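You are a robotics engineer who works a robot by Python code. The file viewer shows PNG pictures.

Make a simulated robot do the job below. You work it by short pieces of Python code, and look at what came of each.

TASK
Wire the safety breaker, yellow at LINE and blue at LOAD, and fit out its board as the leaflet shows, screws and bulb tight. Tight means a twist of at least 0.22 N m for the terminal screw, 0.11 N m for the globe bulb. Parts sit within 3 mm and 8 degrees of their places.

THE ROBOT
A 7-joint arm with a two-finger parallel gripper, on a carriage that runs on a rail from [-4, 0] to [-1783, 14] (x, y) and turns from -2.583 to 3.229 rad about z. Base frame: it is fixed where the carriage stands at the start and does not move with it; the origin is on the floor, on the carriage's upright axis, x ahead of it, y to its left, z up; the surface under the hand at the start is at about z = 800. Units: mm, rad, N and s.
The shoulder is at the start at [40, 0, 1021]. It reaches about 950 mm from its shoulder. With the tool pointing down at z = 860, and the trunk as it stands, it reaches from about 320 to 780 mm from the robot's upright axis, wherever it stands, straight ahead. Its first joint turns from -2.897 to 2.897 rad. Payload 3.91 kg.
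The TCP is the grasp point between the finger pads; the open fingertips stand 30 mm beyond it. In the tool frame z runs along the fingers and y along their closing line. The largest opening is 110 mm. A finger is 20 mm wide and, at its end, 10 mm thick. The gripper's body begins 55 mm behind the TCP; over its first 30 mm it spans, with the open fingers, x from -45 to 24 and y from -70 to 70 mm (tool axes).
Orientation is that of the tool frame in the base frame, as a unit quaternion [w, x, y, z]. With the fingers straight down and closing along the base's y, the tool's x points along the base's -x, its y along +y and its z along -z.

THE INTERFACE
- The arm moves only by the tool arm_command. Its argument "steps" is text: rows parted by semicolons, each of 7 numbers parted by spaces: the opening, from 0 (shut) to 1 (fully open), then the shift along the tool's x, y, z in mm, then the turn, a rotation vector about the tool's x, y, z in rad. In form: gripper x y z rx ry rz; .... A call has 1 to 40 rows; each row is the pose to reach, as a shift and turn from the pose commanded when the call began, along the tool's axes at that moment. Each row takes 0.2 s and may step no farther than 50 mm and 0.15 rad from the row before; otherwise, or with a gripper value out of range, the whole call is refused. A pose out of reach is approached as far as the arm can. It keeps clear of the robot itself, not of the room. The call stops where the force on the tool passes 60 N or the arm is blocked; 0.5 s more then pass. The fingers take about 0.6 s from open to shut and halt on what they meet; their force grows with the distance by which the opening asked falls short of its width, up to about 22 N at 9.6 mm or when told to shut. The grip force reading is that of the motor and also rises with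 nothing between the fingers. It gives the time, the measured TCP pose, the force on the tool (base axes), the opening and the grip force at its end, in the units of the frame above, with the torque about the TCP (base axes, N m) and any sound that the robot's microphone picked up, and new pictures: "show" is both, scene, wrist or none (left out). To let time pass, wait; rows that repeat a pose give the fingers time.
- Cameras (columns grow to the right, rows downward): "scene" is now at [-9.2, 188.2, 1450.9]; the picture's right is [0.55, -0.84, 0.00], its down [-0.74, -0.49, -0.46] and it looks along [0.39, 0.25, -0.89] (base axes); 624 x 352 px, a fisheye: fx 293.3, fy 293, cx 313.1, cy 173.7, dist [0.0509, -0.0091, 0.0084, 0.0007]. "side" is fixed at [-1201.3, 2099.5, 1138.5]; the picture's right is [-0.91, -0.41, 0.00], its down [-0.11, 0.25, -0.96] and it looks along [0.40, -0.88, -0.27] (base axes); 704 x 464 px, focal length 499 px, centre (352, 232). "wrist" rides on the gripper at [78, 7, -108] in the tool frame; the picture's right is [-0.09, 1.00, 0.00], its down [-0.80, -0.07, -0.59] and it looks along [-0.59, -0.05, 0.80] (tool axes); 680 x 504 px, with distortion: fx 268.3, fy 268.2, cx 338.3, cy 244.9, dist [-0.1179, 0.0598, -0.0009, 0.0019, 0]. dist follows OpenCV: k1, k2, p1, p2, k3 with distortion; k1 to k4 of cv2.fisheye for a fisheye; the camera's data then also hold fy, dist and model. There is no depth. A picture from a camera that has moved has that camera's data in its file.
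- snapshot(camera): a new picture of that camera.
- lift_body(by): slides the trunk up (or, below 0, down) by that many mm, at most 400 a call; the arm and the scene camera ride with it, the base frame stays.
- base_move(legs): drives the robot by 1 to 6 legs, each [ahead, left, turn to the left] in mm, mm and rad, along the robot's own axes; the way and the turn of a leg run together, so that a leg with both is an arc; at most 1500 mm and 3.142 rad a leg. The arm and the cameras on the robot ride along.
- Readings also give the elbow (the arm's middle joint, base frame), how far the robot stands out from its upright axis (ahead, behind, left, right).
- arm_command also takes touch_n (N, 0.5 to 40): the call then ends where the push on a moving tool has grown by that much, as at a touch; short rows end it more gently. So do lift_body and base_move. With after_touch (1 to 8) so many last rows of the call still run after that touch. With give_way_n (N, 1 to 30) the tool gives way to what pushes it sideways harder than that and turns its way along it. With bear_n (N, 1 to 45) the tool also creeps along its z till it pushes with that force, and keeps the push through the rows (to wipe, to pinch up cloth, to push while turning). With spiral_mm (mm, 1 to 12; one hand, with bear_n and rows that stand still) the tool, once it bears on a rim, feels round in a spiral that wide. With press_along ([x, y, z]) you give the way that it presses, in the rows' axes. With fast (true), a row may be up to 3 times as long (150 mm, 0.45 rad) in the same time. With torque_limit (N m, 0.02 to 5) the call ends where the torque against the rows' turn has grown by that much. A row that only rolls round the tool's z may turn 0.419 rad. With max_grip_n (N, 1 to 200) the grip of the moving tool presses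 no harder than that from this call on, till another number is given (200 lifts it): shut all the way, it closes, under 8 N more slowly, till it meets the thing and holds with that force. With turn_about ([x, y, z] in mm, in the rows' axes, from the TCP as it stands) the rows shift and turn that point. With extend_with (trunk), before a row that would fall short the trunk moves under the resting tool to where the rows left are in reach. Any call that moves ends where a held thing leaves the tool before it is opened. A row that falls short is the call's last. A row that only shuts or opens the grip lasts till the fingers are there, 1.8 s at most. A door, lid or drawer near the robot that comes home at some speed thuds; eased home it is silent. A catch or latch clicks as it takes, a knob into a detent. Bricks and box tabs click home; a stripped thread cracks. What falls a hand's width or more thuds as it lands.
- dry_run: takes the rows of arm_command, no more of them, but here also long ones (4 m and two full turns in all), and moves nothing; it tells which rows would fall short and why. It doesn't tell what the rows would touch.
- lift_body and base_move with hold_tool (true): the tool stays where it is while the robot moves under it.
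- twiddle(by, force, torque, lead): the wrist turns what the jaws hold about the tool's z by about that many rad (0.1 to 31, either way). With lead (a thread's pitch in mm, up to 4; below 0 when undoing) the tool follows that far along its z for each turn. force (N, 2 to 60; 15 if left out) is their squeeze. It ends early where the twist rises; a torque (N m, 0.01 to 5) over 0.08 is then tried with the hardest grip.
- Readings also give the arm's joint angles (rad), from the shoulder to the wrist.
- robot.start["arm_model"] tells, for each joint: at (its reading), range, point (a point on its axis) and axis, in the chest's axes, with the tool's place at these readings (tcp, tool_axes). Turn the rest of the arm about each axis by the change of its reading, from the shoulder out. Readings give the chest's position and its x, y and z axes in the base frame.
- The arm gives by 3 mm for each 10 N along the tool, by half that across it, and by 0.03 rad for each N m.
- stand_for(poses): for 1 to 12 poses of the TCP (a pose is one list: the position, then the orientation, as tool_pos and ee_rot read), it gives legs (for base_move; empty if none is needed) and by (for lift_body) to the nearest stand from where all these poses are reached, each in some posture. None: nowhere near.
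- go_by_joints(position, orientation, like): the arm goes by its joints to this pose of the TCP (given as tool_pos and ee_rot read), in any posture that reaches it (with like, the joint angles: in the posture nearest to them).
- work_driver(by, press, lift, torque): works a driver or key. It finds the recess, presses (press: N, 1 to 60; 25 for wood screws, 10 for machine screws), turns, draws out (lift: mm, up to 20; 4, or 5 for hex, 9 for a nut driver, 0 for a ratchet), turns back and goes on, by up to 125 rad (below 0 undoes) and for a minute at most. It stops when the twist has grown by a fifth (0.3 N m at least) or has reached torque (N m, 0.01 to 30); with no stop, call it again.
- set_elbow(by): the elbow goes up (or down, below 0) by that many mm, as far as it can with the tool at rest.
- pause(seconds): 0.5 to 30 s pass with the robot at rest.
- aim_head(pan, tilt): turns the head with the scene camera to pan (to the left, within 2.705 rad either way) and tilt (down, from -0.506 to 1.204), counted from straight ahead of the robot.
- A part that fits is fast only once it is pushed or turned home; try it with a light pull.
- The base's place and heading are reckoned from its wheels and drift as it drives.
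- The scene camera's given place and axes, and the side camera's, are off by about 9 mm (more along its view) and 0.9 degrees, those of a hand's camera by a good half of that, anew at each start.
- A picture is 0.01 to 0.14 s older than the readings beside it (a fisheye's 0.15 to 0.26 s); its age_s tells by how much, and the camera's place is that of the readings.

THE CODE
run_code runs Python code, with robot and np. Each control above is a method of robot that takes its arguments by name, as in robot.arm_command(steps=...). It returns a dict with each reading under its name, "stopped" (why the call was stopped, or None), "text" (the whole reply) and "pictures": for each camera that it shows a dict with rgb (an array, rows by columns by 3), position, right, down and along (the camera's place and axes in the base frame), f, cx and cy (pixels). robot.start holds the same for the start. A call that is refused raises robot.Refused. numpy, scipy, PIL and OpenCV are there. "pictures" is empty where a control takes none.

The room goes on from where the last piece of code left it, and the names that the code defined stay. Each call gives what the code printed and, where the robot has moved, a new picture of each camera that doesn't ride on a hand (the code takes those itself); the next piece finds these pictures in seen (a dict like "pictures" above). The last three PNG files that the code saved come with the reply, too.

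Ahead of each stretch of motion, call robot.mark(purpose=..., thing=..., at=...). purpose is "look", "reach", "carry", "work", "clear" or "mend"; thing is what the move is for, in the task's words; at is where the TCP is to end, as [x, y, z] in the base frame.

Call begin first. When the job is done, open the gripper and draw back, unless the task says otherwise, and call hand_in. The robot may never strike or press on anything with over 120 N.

Request:
begin()

```text
The code runs in /workdir/runs/start0.
clock: 0.0
tool_pos: [464.3, -37.9, 1098.6]
ee_rot: [0.001, 0.001, 1.0, 0.0]
wrist_force: [0.8, -0.4, 0.2]
torque: [0.02, 0.01, 0.02]
gripper_width: 110.0
finger_force: 0.0
joint angles: [-0.084, 0.099, -0.19, 1.827, 0.021, 1.215, -0.113]
elbow: [117.0, 1.4, 1395.3]
trunk travel left (down, up): [-466.0, 124.0]
robot x, y, heading: [-1.9, -1.0, 0.004]
stands out: [509.0, 1994.0, 276.0, 209.0]
chest position: [-0.0, 0.7, 1021.3]
chest axes: [[1.0, 0.0, 0.0], [0.0, 1.0, 0.0], [0.0, 0.0, 1.0]]
head pan, tilt: [0.579, 1.091]
at 0 s; pictures: scene, side
```

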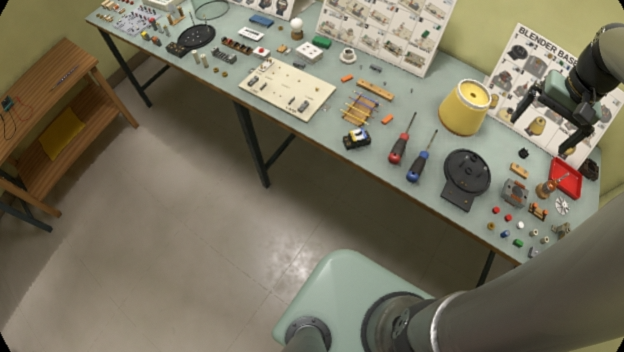

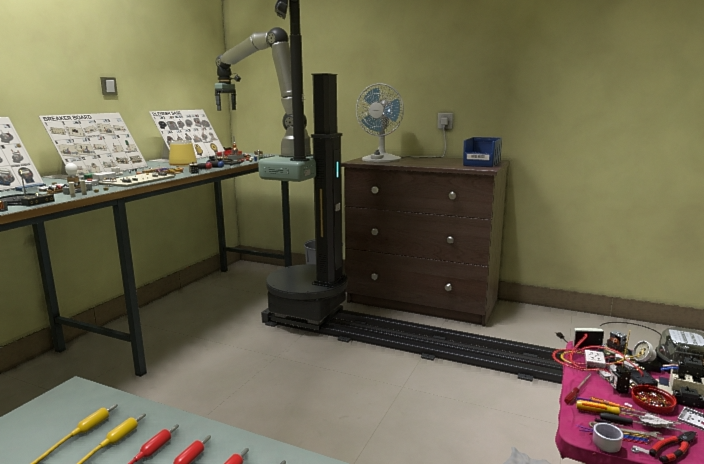

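```python
import cv2, json
from PIL import Image
print(robot.start.keys())
print(robot.start['text'] if 'text' in robot.start else '')
print(robot.start['arm_model'])
def save(img,name,s=1,box=None):
    im=Image.fromarray(img)
    if box: im=im.crop(box)
    if s!=1: im=im.resize((int(im.width*s),int(im.height*s)),Image.LANCZOS)
    im.save(name)
r=robot.snapshot(camera='wrist'); print(r['text']); w=r['pictures']['wrist']
print({k:v for k,v in w.items() if k!='rgb'})
save(w['rgb'],'w.png',2)
r=robot.snapshot(camera='scene'); sc=r['pictures']['scene']
print({k:v for k,v in sc.items() if k!='rgb'})
save(sc['rgb'],'s.png',3)
```

```text
dict_keys(['stopped', 'text', 'clock', 'tool_pos', 'ee_rot', 'wrist_force', 'torque', 'gripper_width', 'finger_force', 'joint angles', 'elbow', 'trunk travel left (down, up)', 'robot x, y, heading', 'stands out', 'chest position', 'chest axes', 'head pan, tilt', 'pictures', 'arm_model'])
clock: 0.0
tool_pos: [464.3, -37.9, 1098.6]
ee_rot: [0.001, 0.001, 1.0, 0.0]
wrist_force: [0.8, -0.4, 0.2]
torque: [0.02, 0.01, 0.02]
gripper_width: 110.0
finger_force: 0.0
joint angles: [-0.084, 0.099, -0.19, 1.827, 0.021, 1.215, -0.113]
elbow: [117.0, 1.4, 1395.3]
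trunk travel left (down, up): [-466.0, 124.0]
robot x, y, heading: [-1.9, -1.0, 0.004]
stands out: [509.0, 1994.0, 276.0, 209.0]
chest position: [-0.0, 0.7, 1021.3]
chest axes: [[1.0, 0.0, 0.0], [0.0, 1.0, 0.0], [0.0, 0.0, 1.0]]
head pan, tilt: [0.579, 1.091]
{'at': [-0.08395, 0.10018, -0.19076, 1.82806, 0.02025, 1.2151, -0.11275], 'range': [[-2.86234, 2.86234], [-1.46608, 2.05949], [-2.56563, 2.56563], [0.03491, 2.56563], [-2.86234, 2.86234], [-2.00713, 2.00713], [-3.00197, 3.00197]], 'point': [[40.0, 0.0, -160.0], [40.0, 0.0, 0.0], [51.4, 1.0, 113.4], [115.3, -0.9, 374.4], [235.7, -13.7, 369.7], [463.8, -39.6, 284.4], [463.8, -39.6, 214.4]], 'axis': [[0.0, 0.0, -1.0], [-0.0839, 0.9965, 0.0], [0.0997, 0.0084, 0.995], [0.1056, 0.9942, -0.019], [0.9314, -0.1056, -0.3482], [0.1127, 0.9936, 0.0], [0.0001, 0.0, -1.0]], 'slides': [False, False, False, False, False, False, False], 'tcp': [463.8, -39.6, 79.4], 'tool_axes': [[-1.0, 0.0001, -0.0001], [0.0001, 1.0, 0.0], [0.0001, 0.0, -1.0]]}
taken
{'position': array([ 386.9,  -32.8, 1207.5]), 'right': array([ 8.94e-02,  9.96e-01, -8.00e-04]), 'down': array([ 0.8008, -0.0714,  0.5946]), 'along': array([ 0.5922, -0.0538, -0.804 ]), 'f': 268.3, 'cx': 338.3, 'cy': 244.9, 'fy': 268.2, 'dist': array([-0.1179,  0.0598, -0.0009,  0.0019,  0.    ]), 'model': 'radial', 'age_s': 0.032}
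{'position': array([  -9.2,  188.2, 1450.9]), 'right': array([ 0.5476, -0.8367,  0.    ]), 'down': array([-0.742 , -0.4857, -0.462 ]), 'along': array([ 0.3866,  0.253 , -0.8869]), 'f': 293.3, 'cx': 313.1, 'cy': 173.7, 'fy': 293.0, 'dist': array([ 0.0509, -0.0091,  0.0084,  0.0007]), 'model': 'fisheye', 'age_s': 0.221}
at 0 s; pictures: w.png, s.png
```

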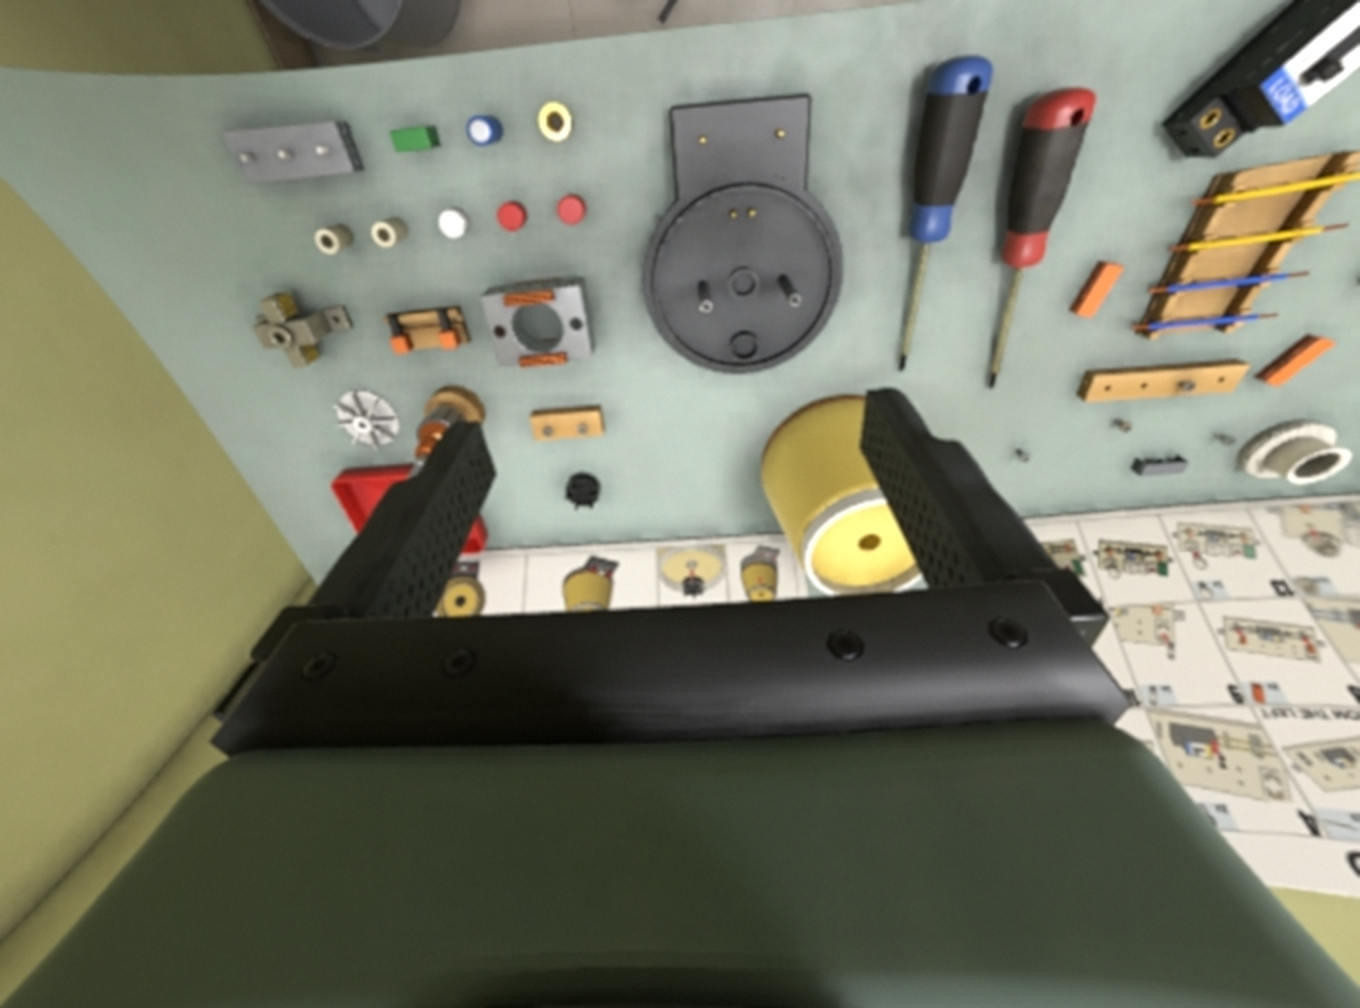

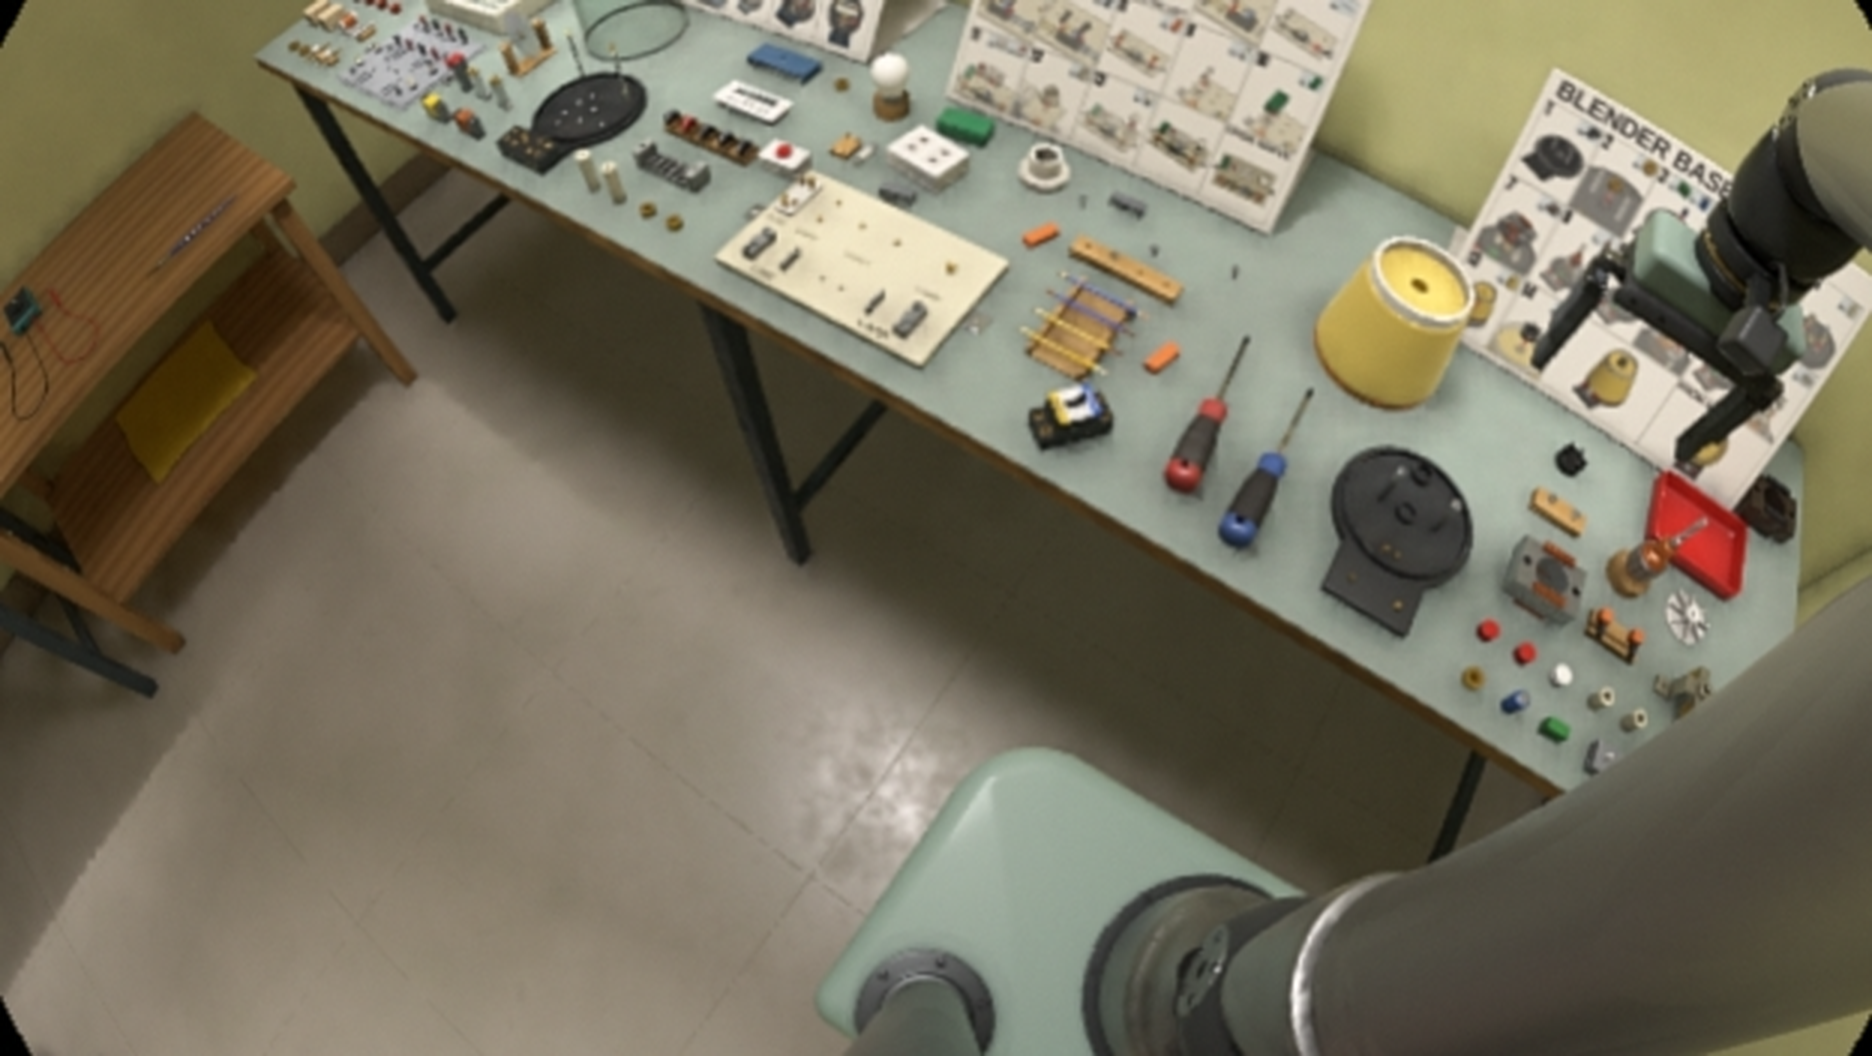

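```python
from scipy.spatial.transform import Rotation as Rot
def Kd(c):
    return np.array([[c['f'],0,c['cx']],[0,c.get('fy',c['f']),c['cy']],[0,0,1.]]), np.array(c.get('dist',[0,0,0,0,0]),float)
def camR(c): 
    M=np.array([c['right'],c['down'],c['along']],float).T
    U,S,Vt=np.linalg.svd(M); return U@Vt
def ray(c,uv):
    uv=np.array(uv,float).reshape(-1,1,2); K,D=Kd(c)
    if c.get('model')=='fisheye': n=cv2.fisheye.undistortPoints(uv,K,D)
    else: n=cv2.undistortPointsIter(uv,K,D,None,None,(cv2.TERM_CRITERIA_COUNT|cv2.TERM_CRITERIA_EPS,100,1e-9))
    n=n.reshape(-1,2); d=np.c_[n,np.ones(len(n))]@camR(c).T
    return d/np.linalg.norm(d,axis=1,keepdims=True)
def onz(c,uv,z):
    d=ray(c,uv); p=np.array(c['position'],float)
    return np.squeeze(p+d*((z-p[2])/d[:,2])[:,None])
def proj(c,P):
    P=np.array(P,float).reshape(-1,3); q=(P-np.array(c['position']))@camR(c); K,D=Kd(c)
    z=np.maximum(q[:,2],1e-3); x=q[:,0]/z; y=q[:,1]/z
    if c.get('model')=='fisheye':
        r=np.hypot(x,y)+1e-12; t=np.arctan(r); td=t*(1+D[0]*t**2+D[1]*t**4+D[2]*t**6+D[3]*t**8); xd=x*td/r; yd=y*td/r
    else:
        r2=x*x+y*y; k=1+D[0]*r2+D[1]*r2**2+D[4]*r2**3
        xd=x*k+2*D[2]*x*y+D[3]*(r2+2*x*x); yd=y*k+D[2]*(r2+2*y*y)+2*D[3]*x*y
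    return np.squeeze(np.c_[K[0,0]*xd+K[0,2],K[1,1]*yd+K[1,2]])
def tri(obs):
    A=np.zeros((3,3));b=np.zeros(3)
    for c,uv in obs:
        d=ray(c,uv)[0];M=np.eye(3)-np.outer(d,d);A+=M;b+=M@np.array(c['position'])
    P=np.linalg.solve(A,b)
    return P,[np.round(proj(c,P)-np.array(uv),1) for c,uv in obs]
def rect(c,O,U,V,w,h,s):
    a,b=np.meshgrid(np.arange(int(w*s))/s,np.arange(int(h*s))/s)
    P=np.array(O,float)+a.reshape(-1,1)*np.array(U,float)+b.reshape(-1,1)*np.array(V,float)
    uv=proj(c,P).reshape(a.shape+(2,)).astype(np.float32)
    return cv2.remap(c['rgb'],uv[...,0],uv[...,1],cv2.INTER_CUBIC)
def snap(cam='wrist',n=1):
    cs=[robot.snapshot(camera=cam)['pictures'][cam] for i in range(n)]
    c=dict(cs[-1]); c['rgb']=np.clip(np.mean([k['rgb'].astype(float) for k in cs],0)+.5,0,255).astype(np.uint8); return c
w0=snap('wrist',4); s0=snap('scene',4); sd0=snap('side',4)
robot.mark(purpose='look',thing='leaflet',at=[464,-38,1099])
r=robot.aim_head(pan=0.55,tilt=0.72); print(r['text'])
s1=snap('scene',6)
save(s1['rgb'],'s.png',4,(130,30,480,300))
save(sd0['rgb'],'sd.png',6,(0,90,260,220))
```

```text
clock: 1.2
tool_pos: [464.3, -37.9, 1098.6]
ee_rot: [0.001, 0.001, 1.0, 0.0]
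wrist_force: [-0.5, -0.2, 0.4]
torque: [0.05, -0.01, -0.01]
gripper_width: 110.0
finger_force: 0.0
joint angles: [-0.084, 0.099, -0.19, 1.827, 0.021, 1.215, -0.113]
elbow: [117.0, 1.4, 1395.3]
trunk travel left (down, up): [-466.0, 124.0]
robot x, y, heading: [-1.9, -1.0, 0.004]
stands out: [509.0, 1994.0, 280.0, 209.0]
chest position: [-0.0, 0.7, 1021.3]
chest axes: [[1.0, 0.0, 0.0], [0.0, 1.0, 0.0], [0.0, 0.0, 1.0]]
head pan, tilt: [0.548, 0.723]
at 1 s; pictures: scene, side, s.png, sd.png
```

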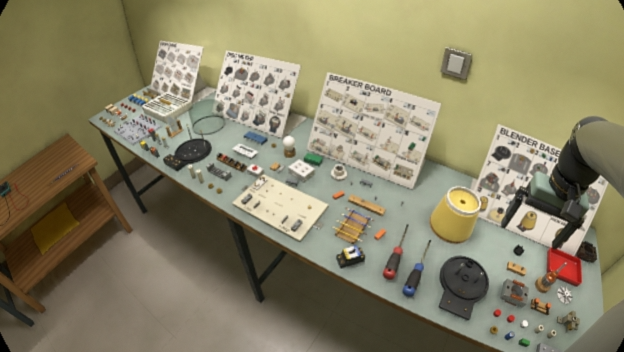

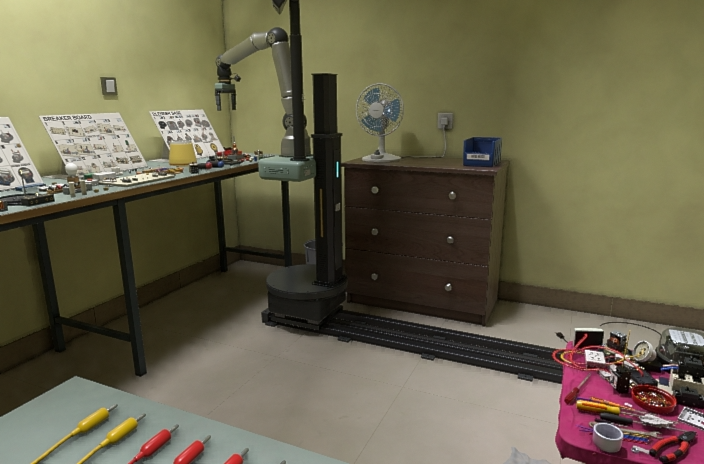

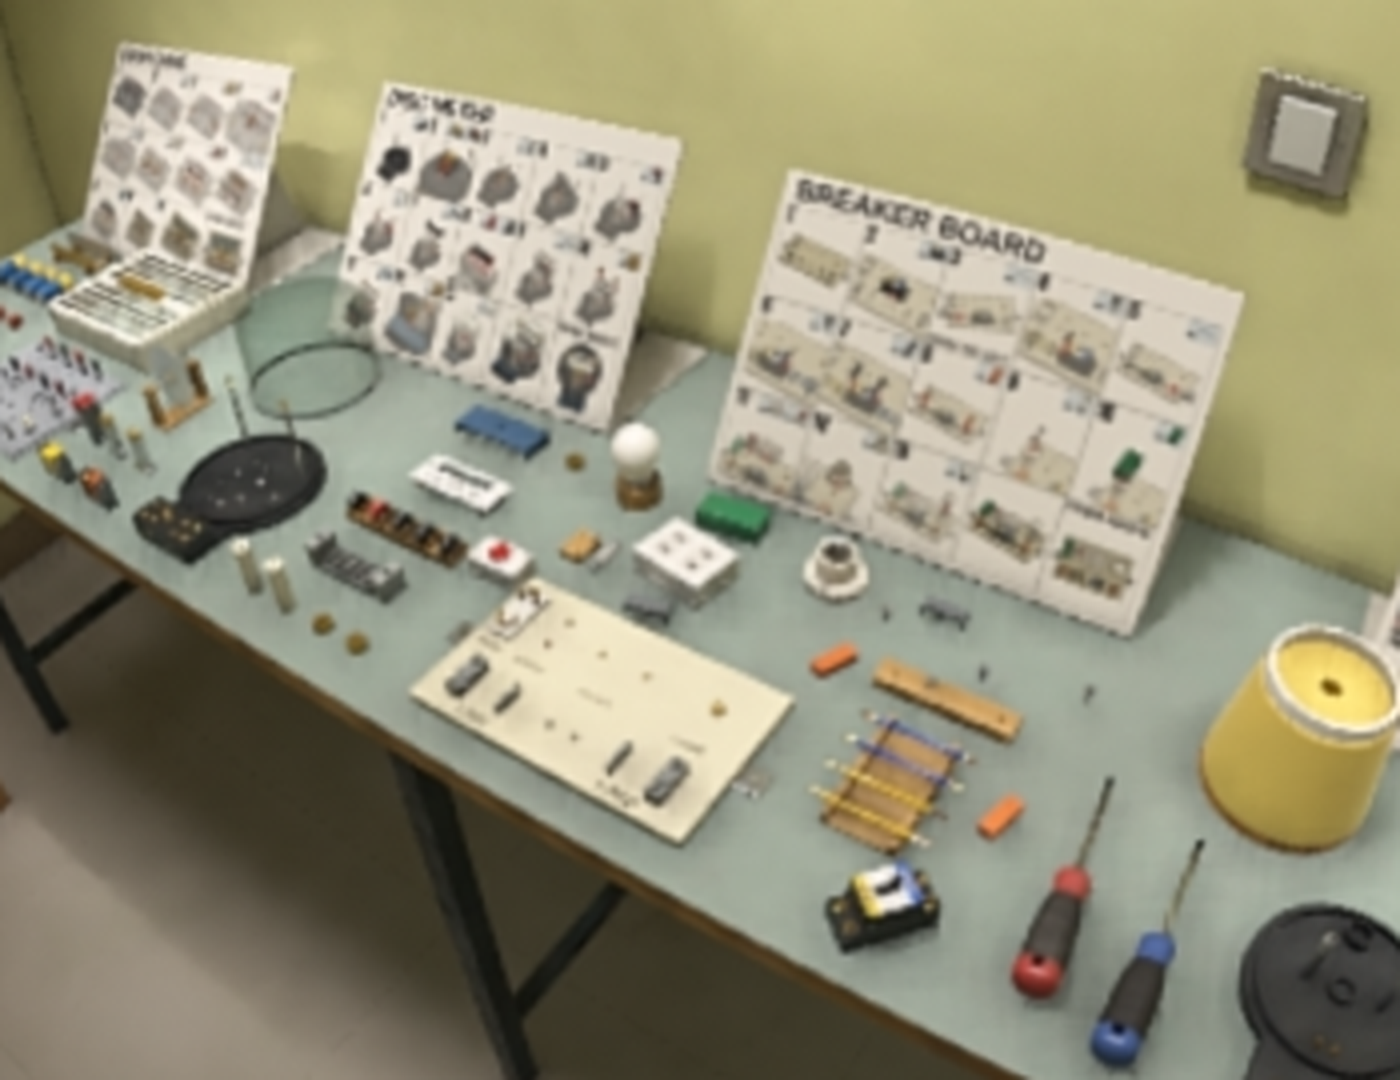

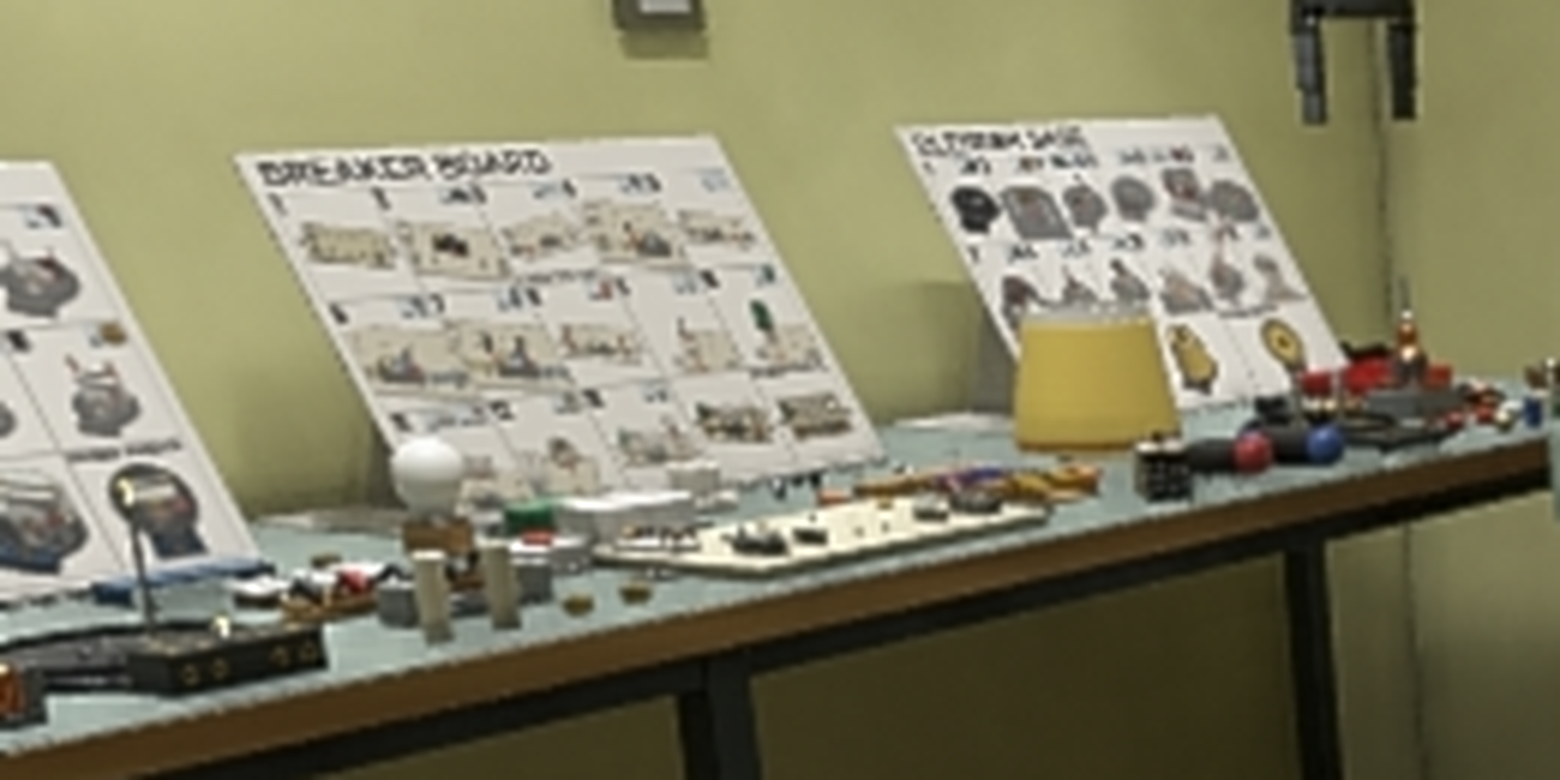

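```python
np.set_printoptions(precision=3,suppress=True,linewidth=150)
f=lambda x,y:(130+x/4-.375,30+y/4-.375)
g=lambda x,y:(x/6-.42,90+y/6-.42)
print('TL',tri([(s1,f(790,171)),(sd0,g(236,155))]))
print('TR',tri([(s1,f(1243,293)),(sd0,g(714,136))]))
print('BR',tri([(s1,f(1133,634)),(sd0,g(886,460))]), onz(s1,f(1133,634),800))
print('BL',onz(s1,f(708,476),800))
for n,p in dict(bFL=(410,692),bFR=(681,842),bBR=(795,700),bBL=(535,577)).items(): print(n,onz(s1,f(*p),806))
print('bulb',tri([(s1,f(636,447)),(sd0,g(428,472))]))
top=rect(s1,(800,1000,800),(0,-1,0),(-1,0,0),1100,550,1.5)
for y in range(1000,-101,-100): cv2.line(top,(int((1000-y)*1.5),0),(int((1000-y)*1.5),15),(255,0,0)); cv2.putText(top,str(y),(int((1000-y)*1.5),28),0,.5,(255,0,0))
for x in range(800,250,-100): cv2.line(top,(0,int((800-x)*1.5)),(15,int((800-x)*1.5)),(255,0,0)); cv2.putText(top,str(x),(18,int((800-x)*1.5)),0,.5,(255,0,0))
save(top,'top.png')
```

```text
TL (array([ 902.187,  678.948, 1054.606]), [array([0.8, 6.6]), array([-3.6, -5.5])])
TR (array([ 913.792,  262.936, 1049.453]), [array([0.6, 7.5]), array([-3.3, -4.3])])
BR (array([773.573, 259.378, 784.195]), [array([0.8, 6.9]), array([-4.1, -3.2])]) [787.846 270.435 800.   ]
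BL [786.459 701.359 800.   ]
bFL [412.174 747.1   806.   ]
bFR [407.017 483.389 806.   ]
bBR [567.269 481.919 806.   ]
bBL [575.43  747.412 806.   ]
bulb (array([702.965, 721.925, 846.93 ]), [array([0.8, 6.8]), array([-4.7, -4.8])])
at 1 s; pictures: top.png
```

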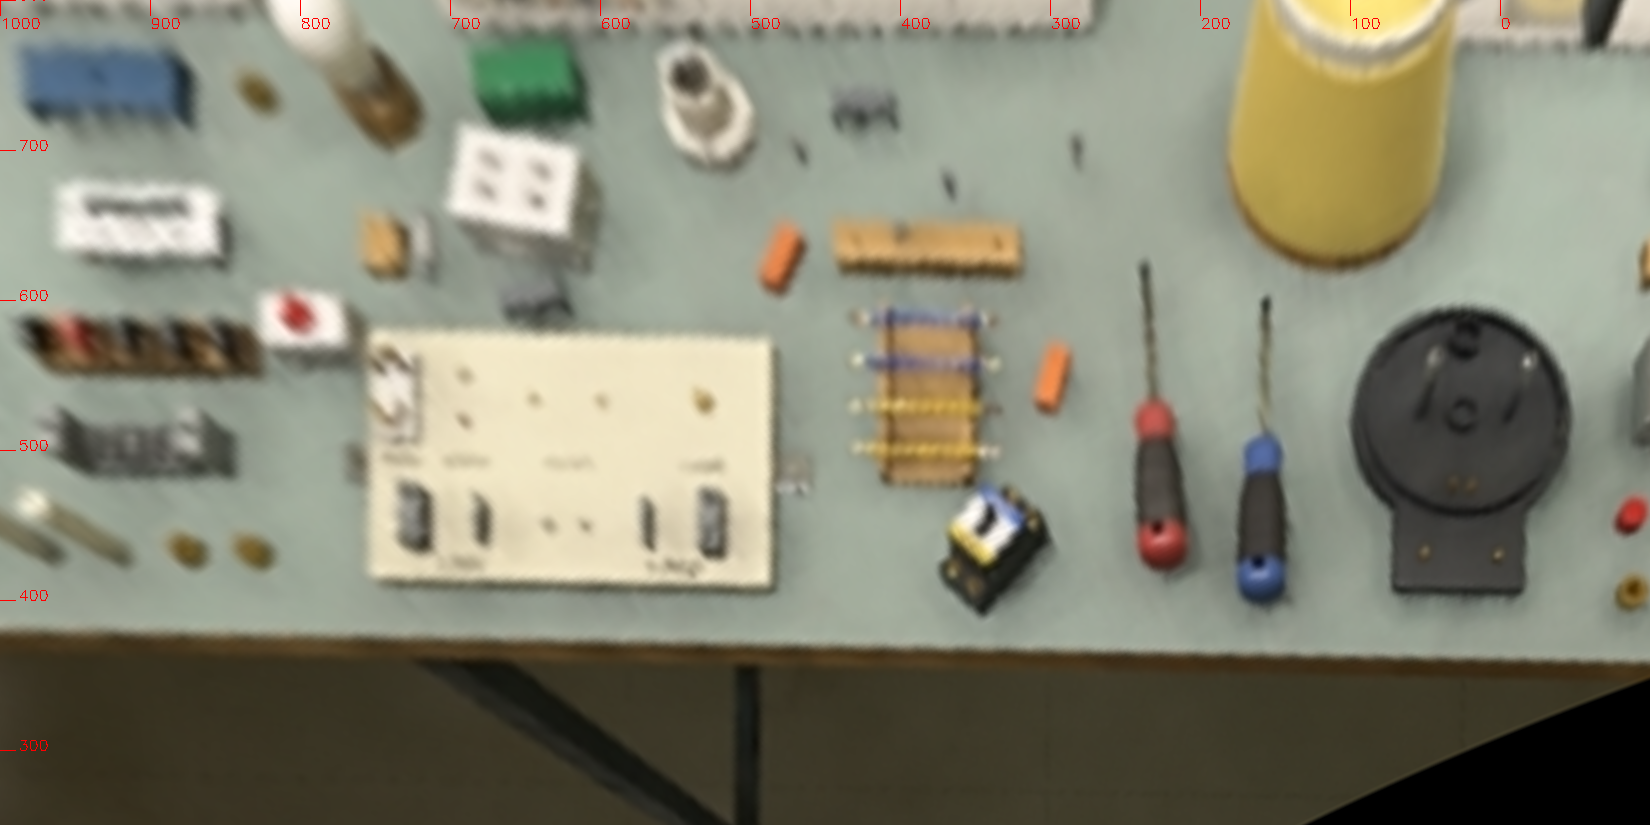

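```python
for p in [(450,615,860),(450,520,860),(540,720,860),(720,735,860),(740,650,860),(700,280,860)]:
    try:
        r=robot.stand_for(poses=[list(p)+[0,0,1,0]]); print(p,r['text'])
    except Exception as e: print(p,'ERR',e)
print([m for m in dir(robot) if not m.startswith('_')])
save(sd0['rgb'],'sd.png',2.5)
```

```text
(450, 615, 860) legs: None
by: None
(450, 520, 860) legs: []
by: 0.0
(540, 720, 860) legs: None
by: None
(720, 735, 860) legs: None
by: None
(740, 650, 860) legs: None
by: None
(700, 280, 860) legs: None
by: None
['Refused', 'start']
at 1 s; pictures: scene, side, sd.png
```

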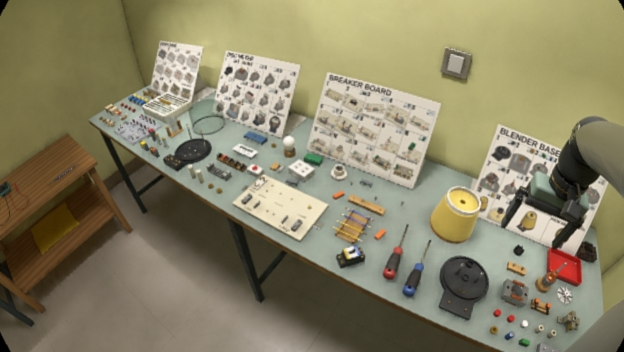

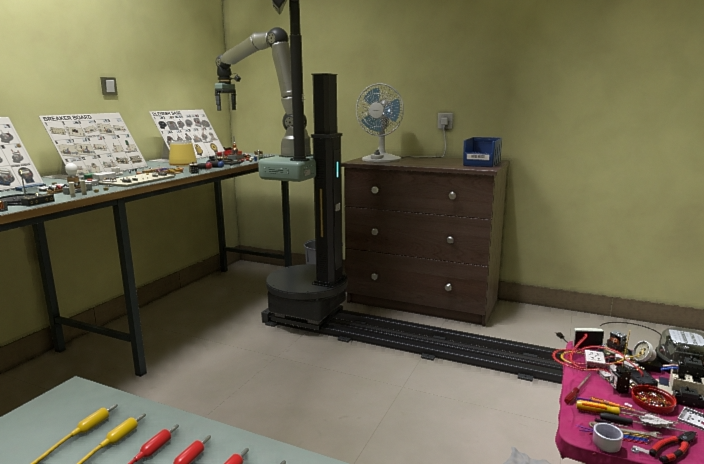

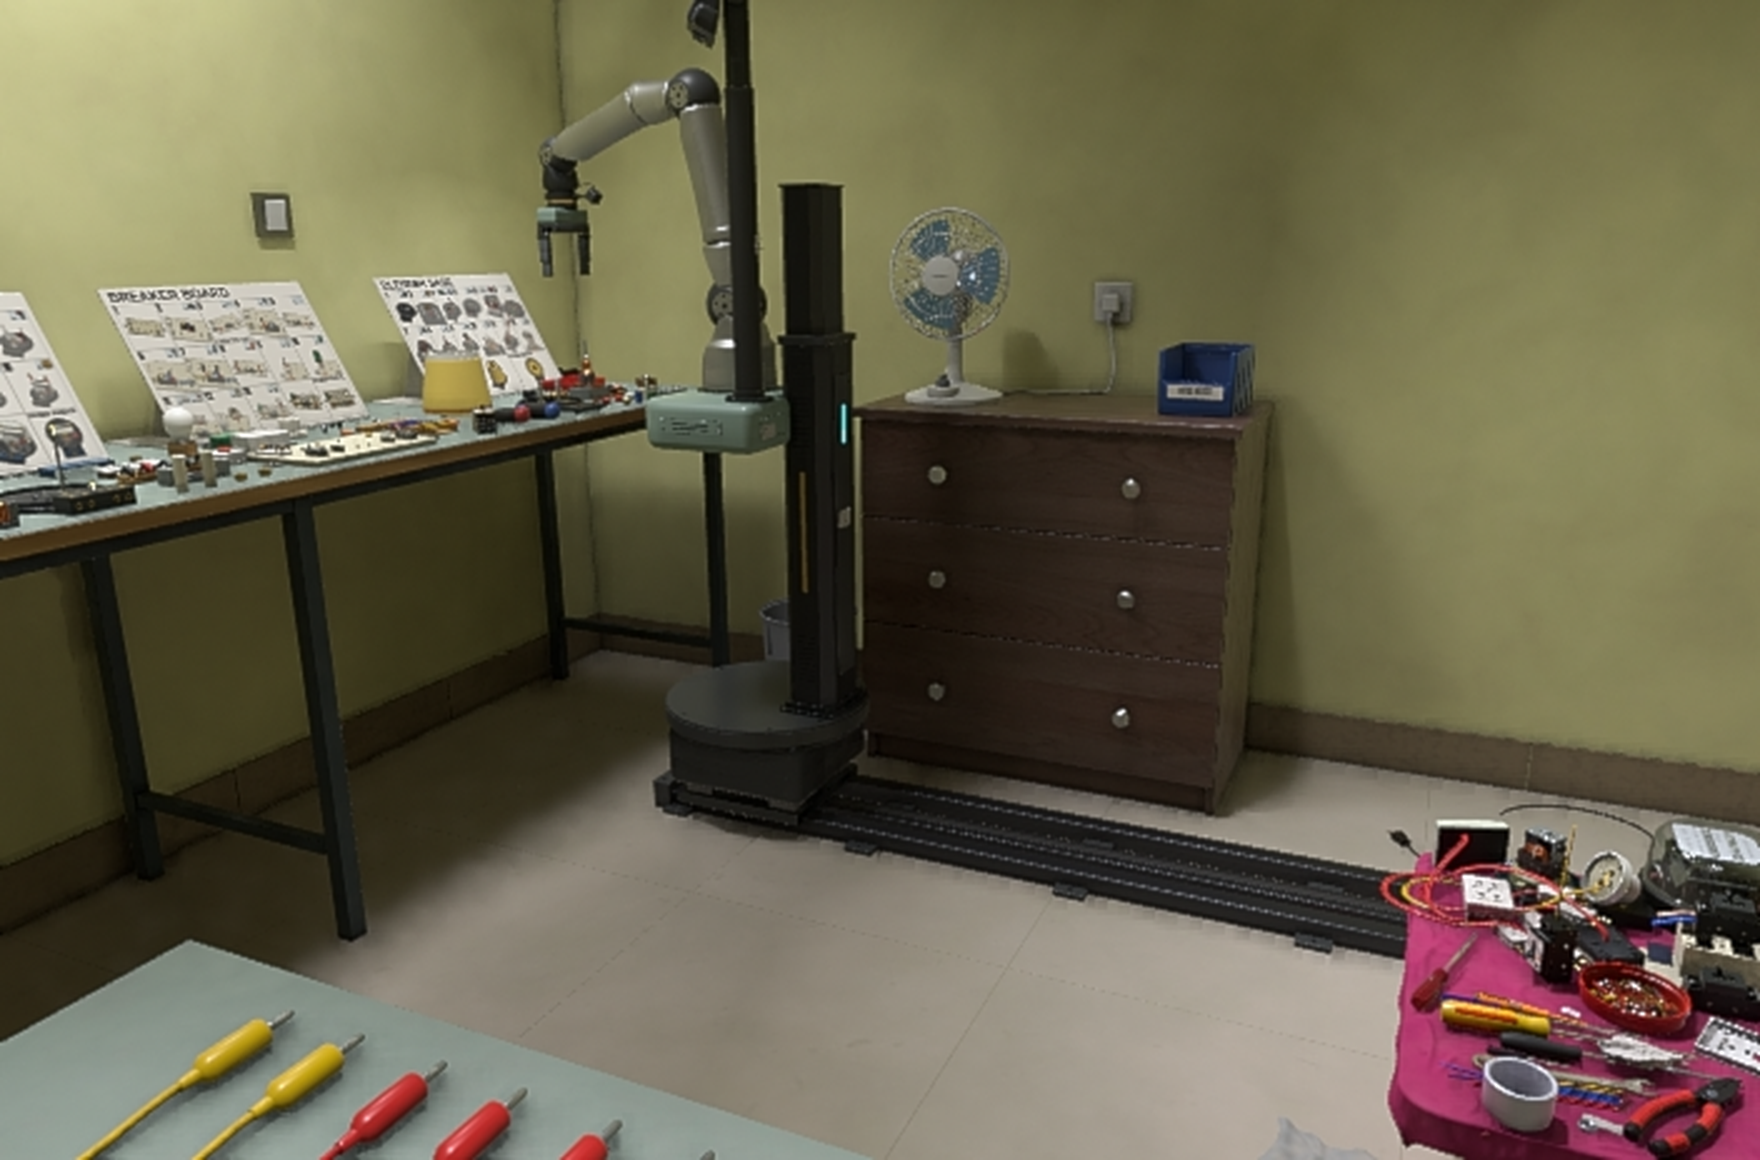

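```python
AM=robot.start['arm_model']
q0=np.array(AM['at']); PT=np.array(AM['point']); AX=np.array(AM['axis']); AX/=np.linalg.norm(AX,axis=1,keepdims=True); RG=np.array(AM['range'])
T0=np.array(AM['tcp']); R0=np.array(AM['tool_axes']).T
def fk(q,pts=False):
    R=np.eye(3);t=np.zeros(3);P=[]
    for i in range(7):
        P.append(R@PT[i]+t)
        Ri=Rot.from_rotvec(AX[i]*(q[i]-q0[i])).as_matrix()
        t=t+R@(PT[i]-Ri@PT[i]); R=R@Ri
    if pts: return R@T0+t,R@R0,P
    return R@T0+t,R@R0
for q4 in [0.035,0.1,0.2,0.3,0.4,0.5,0.6]:
    q=q0.copy();q[3]=q4;p,R,P=fk(q,True);print(q4,np.linalg.norm(P[5]-P[1]))
# cross-check scene against wrist camera on shared marks
W=lambda x,y:(x/2-.25,y/2-.25)
S=lambda x,y:(x/3-.33,y/3-.33)
prs={'redtip':((992,386),(1247,338)),'bluetip':((902,369),(1311,390)),'brassL':((781,133),(1352,577)),'brassR':((703,139),(1398,605)),'hole':((870,542),(1419,286)),'red1':((571,209),(1489,629)),'white':((452,223),(1562,674)),'holder':((1316,464),(1045,157)),'orange':((1296,360),(1042,235))}
for k,(a,b) in prs.items():
    P,e=tri([(w0,W(*a)),(s0,S(*b))]); print(k,P,e,onz(w0,W(*a),803),onz(s0,S(*b),803))
```

```text
0.035 741.2674358210037
0.1 742.9098384560995
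0.2 743.9052445302889
0.3 743.042604985792
0.4 740.3240806178248
0.5 735.7564811040496
0.6 729.3512483973507
redtip [613.32  229.445 789.708] [array([2.6, 3.4]), array([0.1, 2.5])] [599.342 214.866 803.   ] [609.607 232.466 803.   ]
bluetip [593.09  147.889 787.207] [array([3.4, 3.7]), array([0.4, 2.9])] [578.196 134.41  803.   ] [588.014 153.546 803.   ]
brassL [410.044  41.108 810.483] [array([7.7, 4.6]), array([2.1, 3.9])] [404.49   32.443 803.   ] [422.021  48.691 803.   ]
brassR [409.105  -7.386 811.543] [array([8.8, 4.3]), array([2.8, 4. ])] [403.703 -18.053 803.   ] [420.93    0.916 803.   ]
hole [701.407 102.826 880.929] [array([1.5, 2.8]), array([-0.2,  1.8])] [768.151 131.046 803.   ] [807.539  92.608 803.   ]
red1 [441.117 -98.231 808.042] [array([9.5, 2.5]), array([3.5, 3.4])] [ 437.182 -111.597  803.   ] [448.219 -87.59  803.   ]
white [ 437.101 -177.506  818.574] [array([10.3,  0.7]), array([4.2, 2.5])] [ 436.516 -197.8    803.   ] [ 447.93  -171.543  803.   ]
holder [697.939 515.205 824.299] [array([2.4, 2.8]), array([-0.3,  1.6])] [708.196 537.87  803.   ] [730.422 529.994 803.   ]
orange [604.515 464.518 803.678] [array([3.3, 3.4]), array([-0.1,  2.2])] [598.016 456.809 803.   ] [614.256 469.4   803.   ]
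at 1 s; pictures: none, as the robot has not moved
```

```python
def qR(q): return Rot.from_quat([q[1],q[2],q[3],q[0]]).as_matrix()
def Rq(R):
    x,y,z,w=Rot.from_matrix(R).as_quat(); return [w,x,y,z]
ST={}
def upd(r):
    ST['r']=r; ST['p']=np.array(r['tool_pos'],float); ST['R']=qR(r['ee_rot']); ST['q']=np.array(r['joint angles'],float)
    ST['cp']=np.array(r['chest position'],float); ST['cR']=np.array(r['chest axes'],float).T
    return r
def brief(r):
    print('t',r['clock'],'stop',r['stopped'],'p',r['tool_pos'],'F',r['wrist_force'],'T',r['torque'],'w',r['gripper_width'],'ff',r['finger_force'],'q',r['joint angles'],'ch',r['chest position'])
    for l in r['text'].split('\n'):
        if l.split(':')[0] not in ('clock','tool_pos','ee_rot','wrist_force','torque','gripper_width','finger_force','joint angles','elbow','trunk travel left (down, up)','robot x, y, heading','stands out','chest position','chest axes','head pan, tilt'): print('  >',l)
def ori(yaw,pitch=0,roll=0):
    # yaw: heading of the tool's -x when down; pitch: lean of the fingers toward that heading; roll: about the fingers
    return Rot.from_euler('z',yaw).as_matrix()@Rot.from_euler('y',-pitch).as_matrix()@np.diag([-1.,1,-1])@Rot.from_euler('z',roll).as_matrix()
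robot.mark(purpose='look',thing='leaflet',at=[335,324,1099])
r=upd(robot.base_move(legs=[[0,0,0.85]])); print(r['text'])
w1=snap('wrist',4)
save(np.rot90(w1['rgb'],2).copy(),'w.png',2)
```

```text
clock: 3.8
tool_pos: [335.2, 323.4, 1100.1]
ee_rot: [0.0, -0.415, 0.91, 0.0]
wrist_force: [-0.1, 0.4, 0.0]
torque: [-0.01, 0.0, -0.03]
gripper_width: 110.0
finger_force: 0.0
joint angles: [-0.084, 0.099, -0.19, 1.827, 0.019, 1.215, -0.112]
elbow: [75.5, 84.9, 1395.7]
trunk travel left (down, up): [-466.0, 124.0]
robot x, y, heading: [-3.5, 0.2, 0.86]
stands out: [509.0, 1385.0, 1591.0, 233.0]
chest position: [-0.0, 0.7, 1021.3]
chest axes: [[0.6561, 0.7547, 0.0], [-0.7547, 0.6561, 0.0], [0.0, 0.0, 1.0]]
head pan, tilt: [0.548, 0.723]
at 4 s; pictures: scene, side, w.png
```

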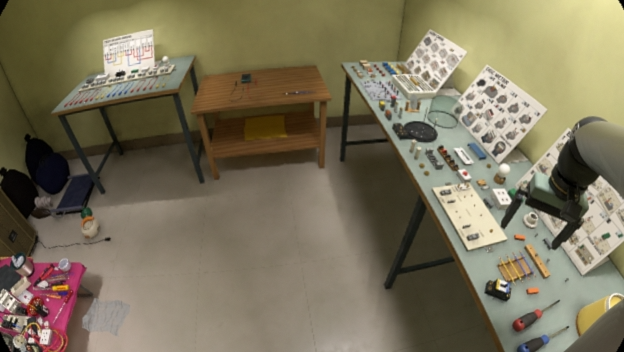

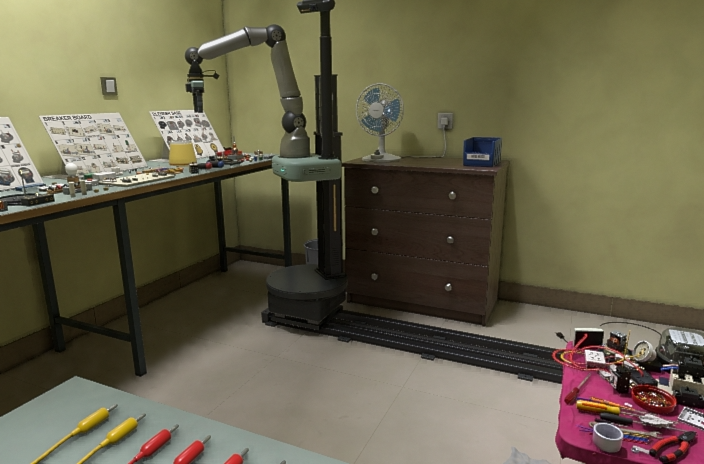

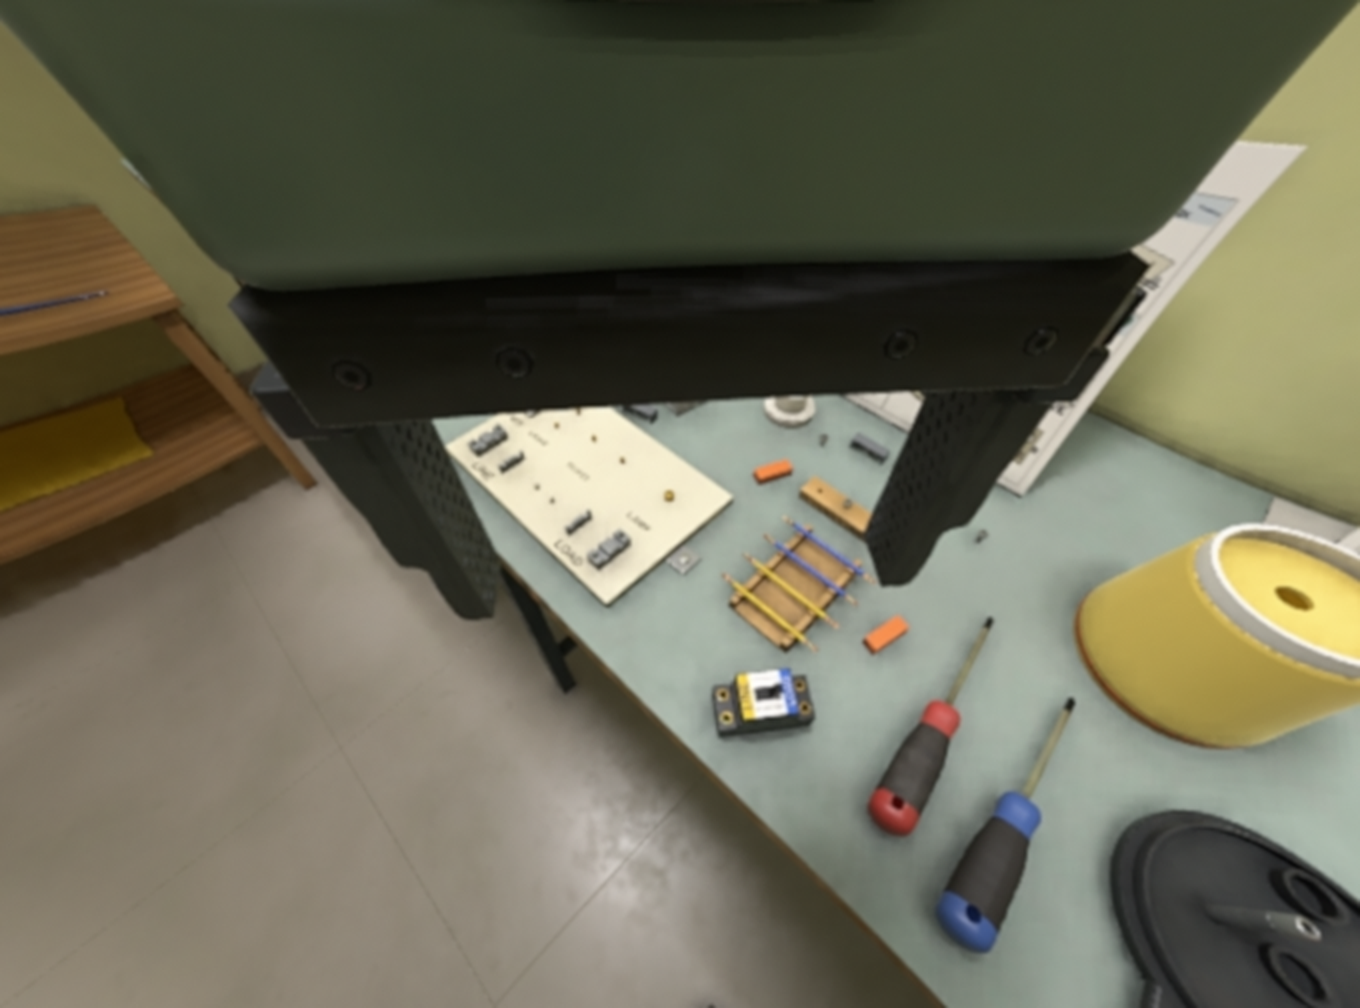

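```python
from scipy.spatial.transform import Slerp
CMD={'p':ST['p'].copy(),'R':ST['R'].copy(),'g':1.0}
def sync(): CMD['p']=ST['p'].copy(); CMD['R']=ST['R'].copy()
def plan(way,step=35,rstep=0.12,ease=True):
    # way: list of (p,R,g); None keeps the last
    P=[CMD['p']];Rs=[CMD['R']];G=[CMD['g']]
    for p,R,g in way:
        P.append(P[-1] if p is None else np.array(p,float));Rs.append(Rs[-1] if R is None else R);G.append(G[-1] if g is None else g)
    out=[]
    for i in range(1,len(P)):
        d=np.linalg.norm(P[i]-P[i-1]);rv=Rot.from_matrix(Rs[i-1].T@Rs[i]).as_rotvec()
        n=max(1,int(np.ceil(max(d/step,np.linalg.norm(rv)/rstep))))
        for k in range(1,n+1):
            s=k/n; out.append((P[i-1]+s*(P[i]-P[i-1]),Rs[i-1]@Rot.from_rotvec(s*rv).as_matrix(),G[i-1]+s*(G[i]-G[i-1])))
    return out
def rows(L):
    return '; '.join(' '.join('%.4f'%v for v in [g,*(CMD['R'].T@(p-CMD['p'])),*Rot.from_matrix(CMD['R'].T@R).as_rotvec()]) for p,R,g in L)
def dry(way,**k):
    L=plan(way,**k); r=robot.dry_run(steps=rows(L[:40])); print(len(L),r['text']); return r
def go(way,step=35,rstep=0.12,hold=0,quiet=False,**k):
    L=plan(way,step,rstep); L+= [L[-1]]*hold
    while L:
        part,L=L[:40],L[40:]
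        r=upd(robot.arm_command(steps=rows(part),**k))
        CMD['p'],CMD['R'],CMD['g']=part[-1]
        if r['stopped'] or np.linalg.norm(ST['p']-CMD['p'])>8:
            print('!! off',ST['p']-CMD['p']); sync(); break
    if not quiet: brief(r); print('  err',ST['p']-CMD['p'],Rot.from_matrix(ST['R']@CMD['R'].T).as_rotvec())
    return r
wy=[((700,460,1015),ori(0.05,np.radians(50)),1)]
r=dry(wy)
```

```text
12 every row is in reach
at 4 s; pictures: scene, side
```

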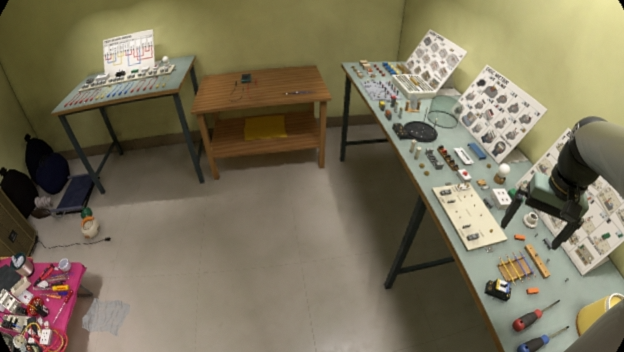

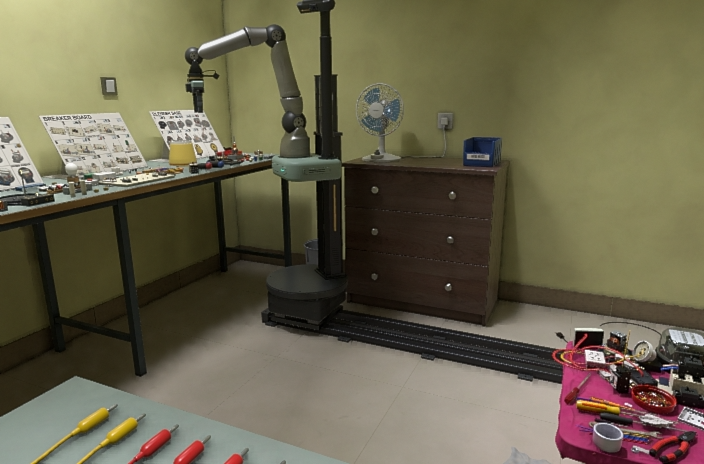

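```python
robot.mark(purpose='look',thing='leaflet',at=[700,460,1015])
go([((520,440,1050),ori(0.4,np.radians(15)),1)])
w2=snap('wrist',6)
go([((700,460,1015),ori(0.05,np.radians(50)),1)])
w3=snap('wrist',6)
def up(c): return np.rot90(c['rgb'],2).copy()
save(up(w2),'w2.png',2.5,(0,170,680,504)); save(up(w3),'w3.png',2.5,(0,170,680,504))
```

```text
t 5.6 stop None p [519.2, 440.4, 1049.9] F [0.6, -0.1, 0.5] T [-0.03, -0.04, -0.01] w 110.0 ff 0.0 q [-0.037, 0.581, -0.269, 1.309, 0.084, 1.019, 0.248] ch [-0.1, 0.6, 1021.4]
  > joints allow a turn about the tool's z of: [3.142, -3.665]
  err [-0.8  0.4 -0.1] [-0.002  0.002 -0.   ]
t 7.5 stop None p [700.5, 460.5, 1016.5] F [0.1, 0.1, 0.3] T [0.0, -0.02, 0.0] w 110.0 ff 0.0 q [-0.124, 0.956, -0.628, 1.035, -0.063, 0.539, 0.766] ch [0.1, 0.8, 1021.3]
  > joints allow a turn about the tool's z of: [2.793, -4.189]
  err [0.5 0.5 1.5] [-0.004  0.003 -0.003]
at 7 s; pictures: scene, side, w2.png, w3.png
```

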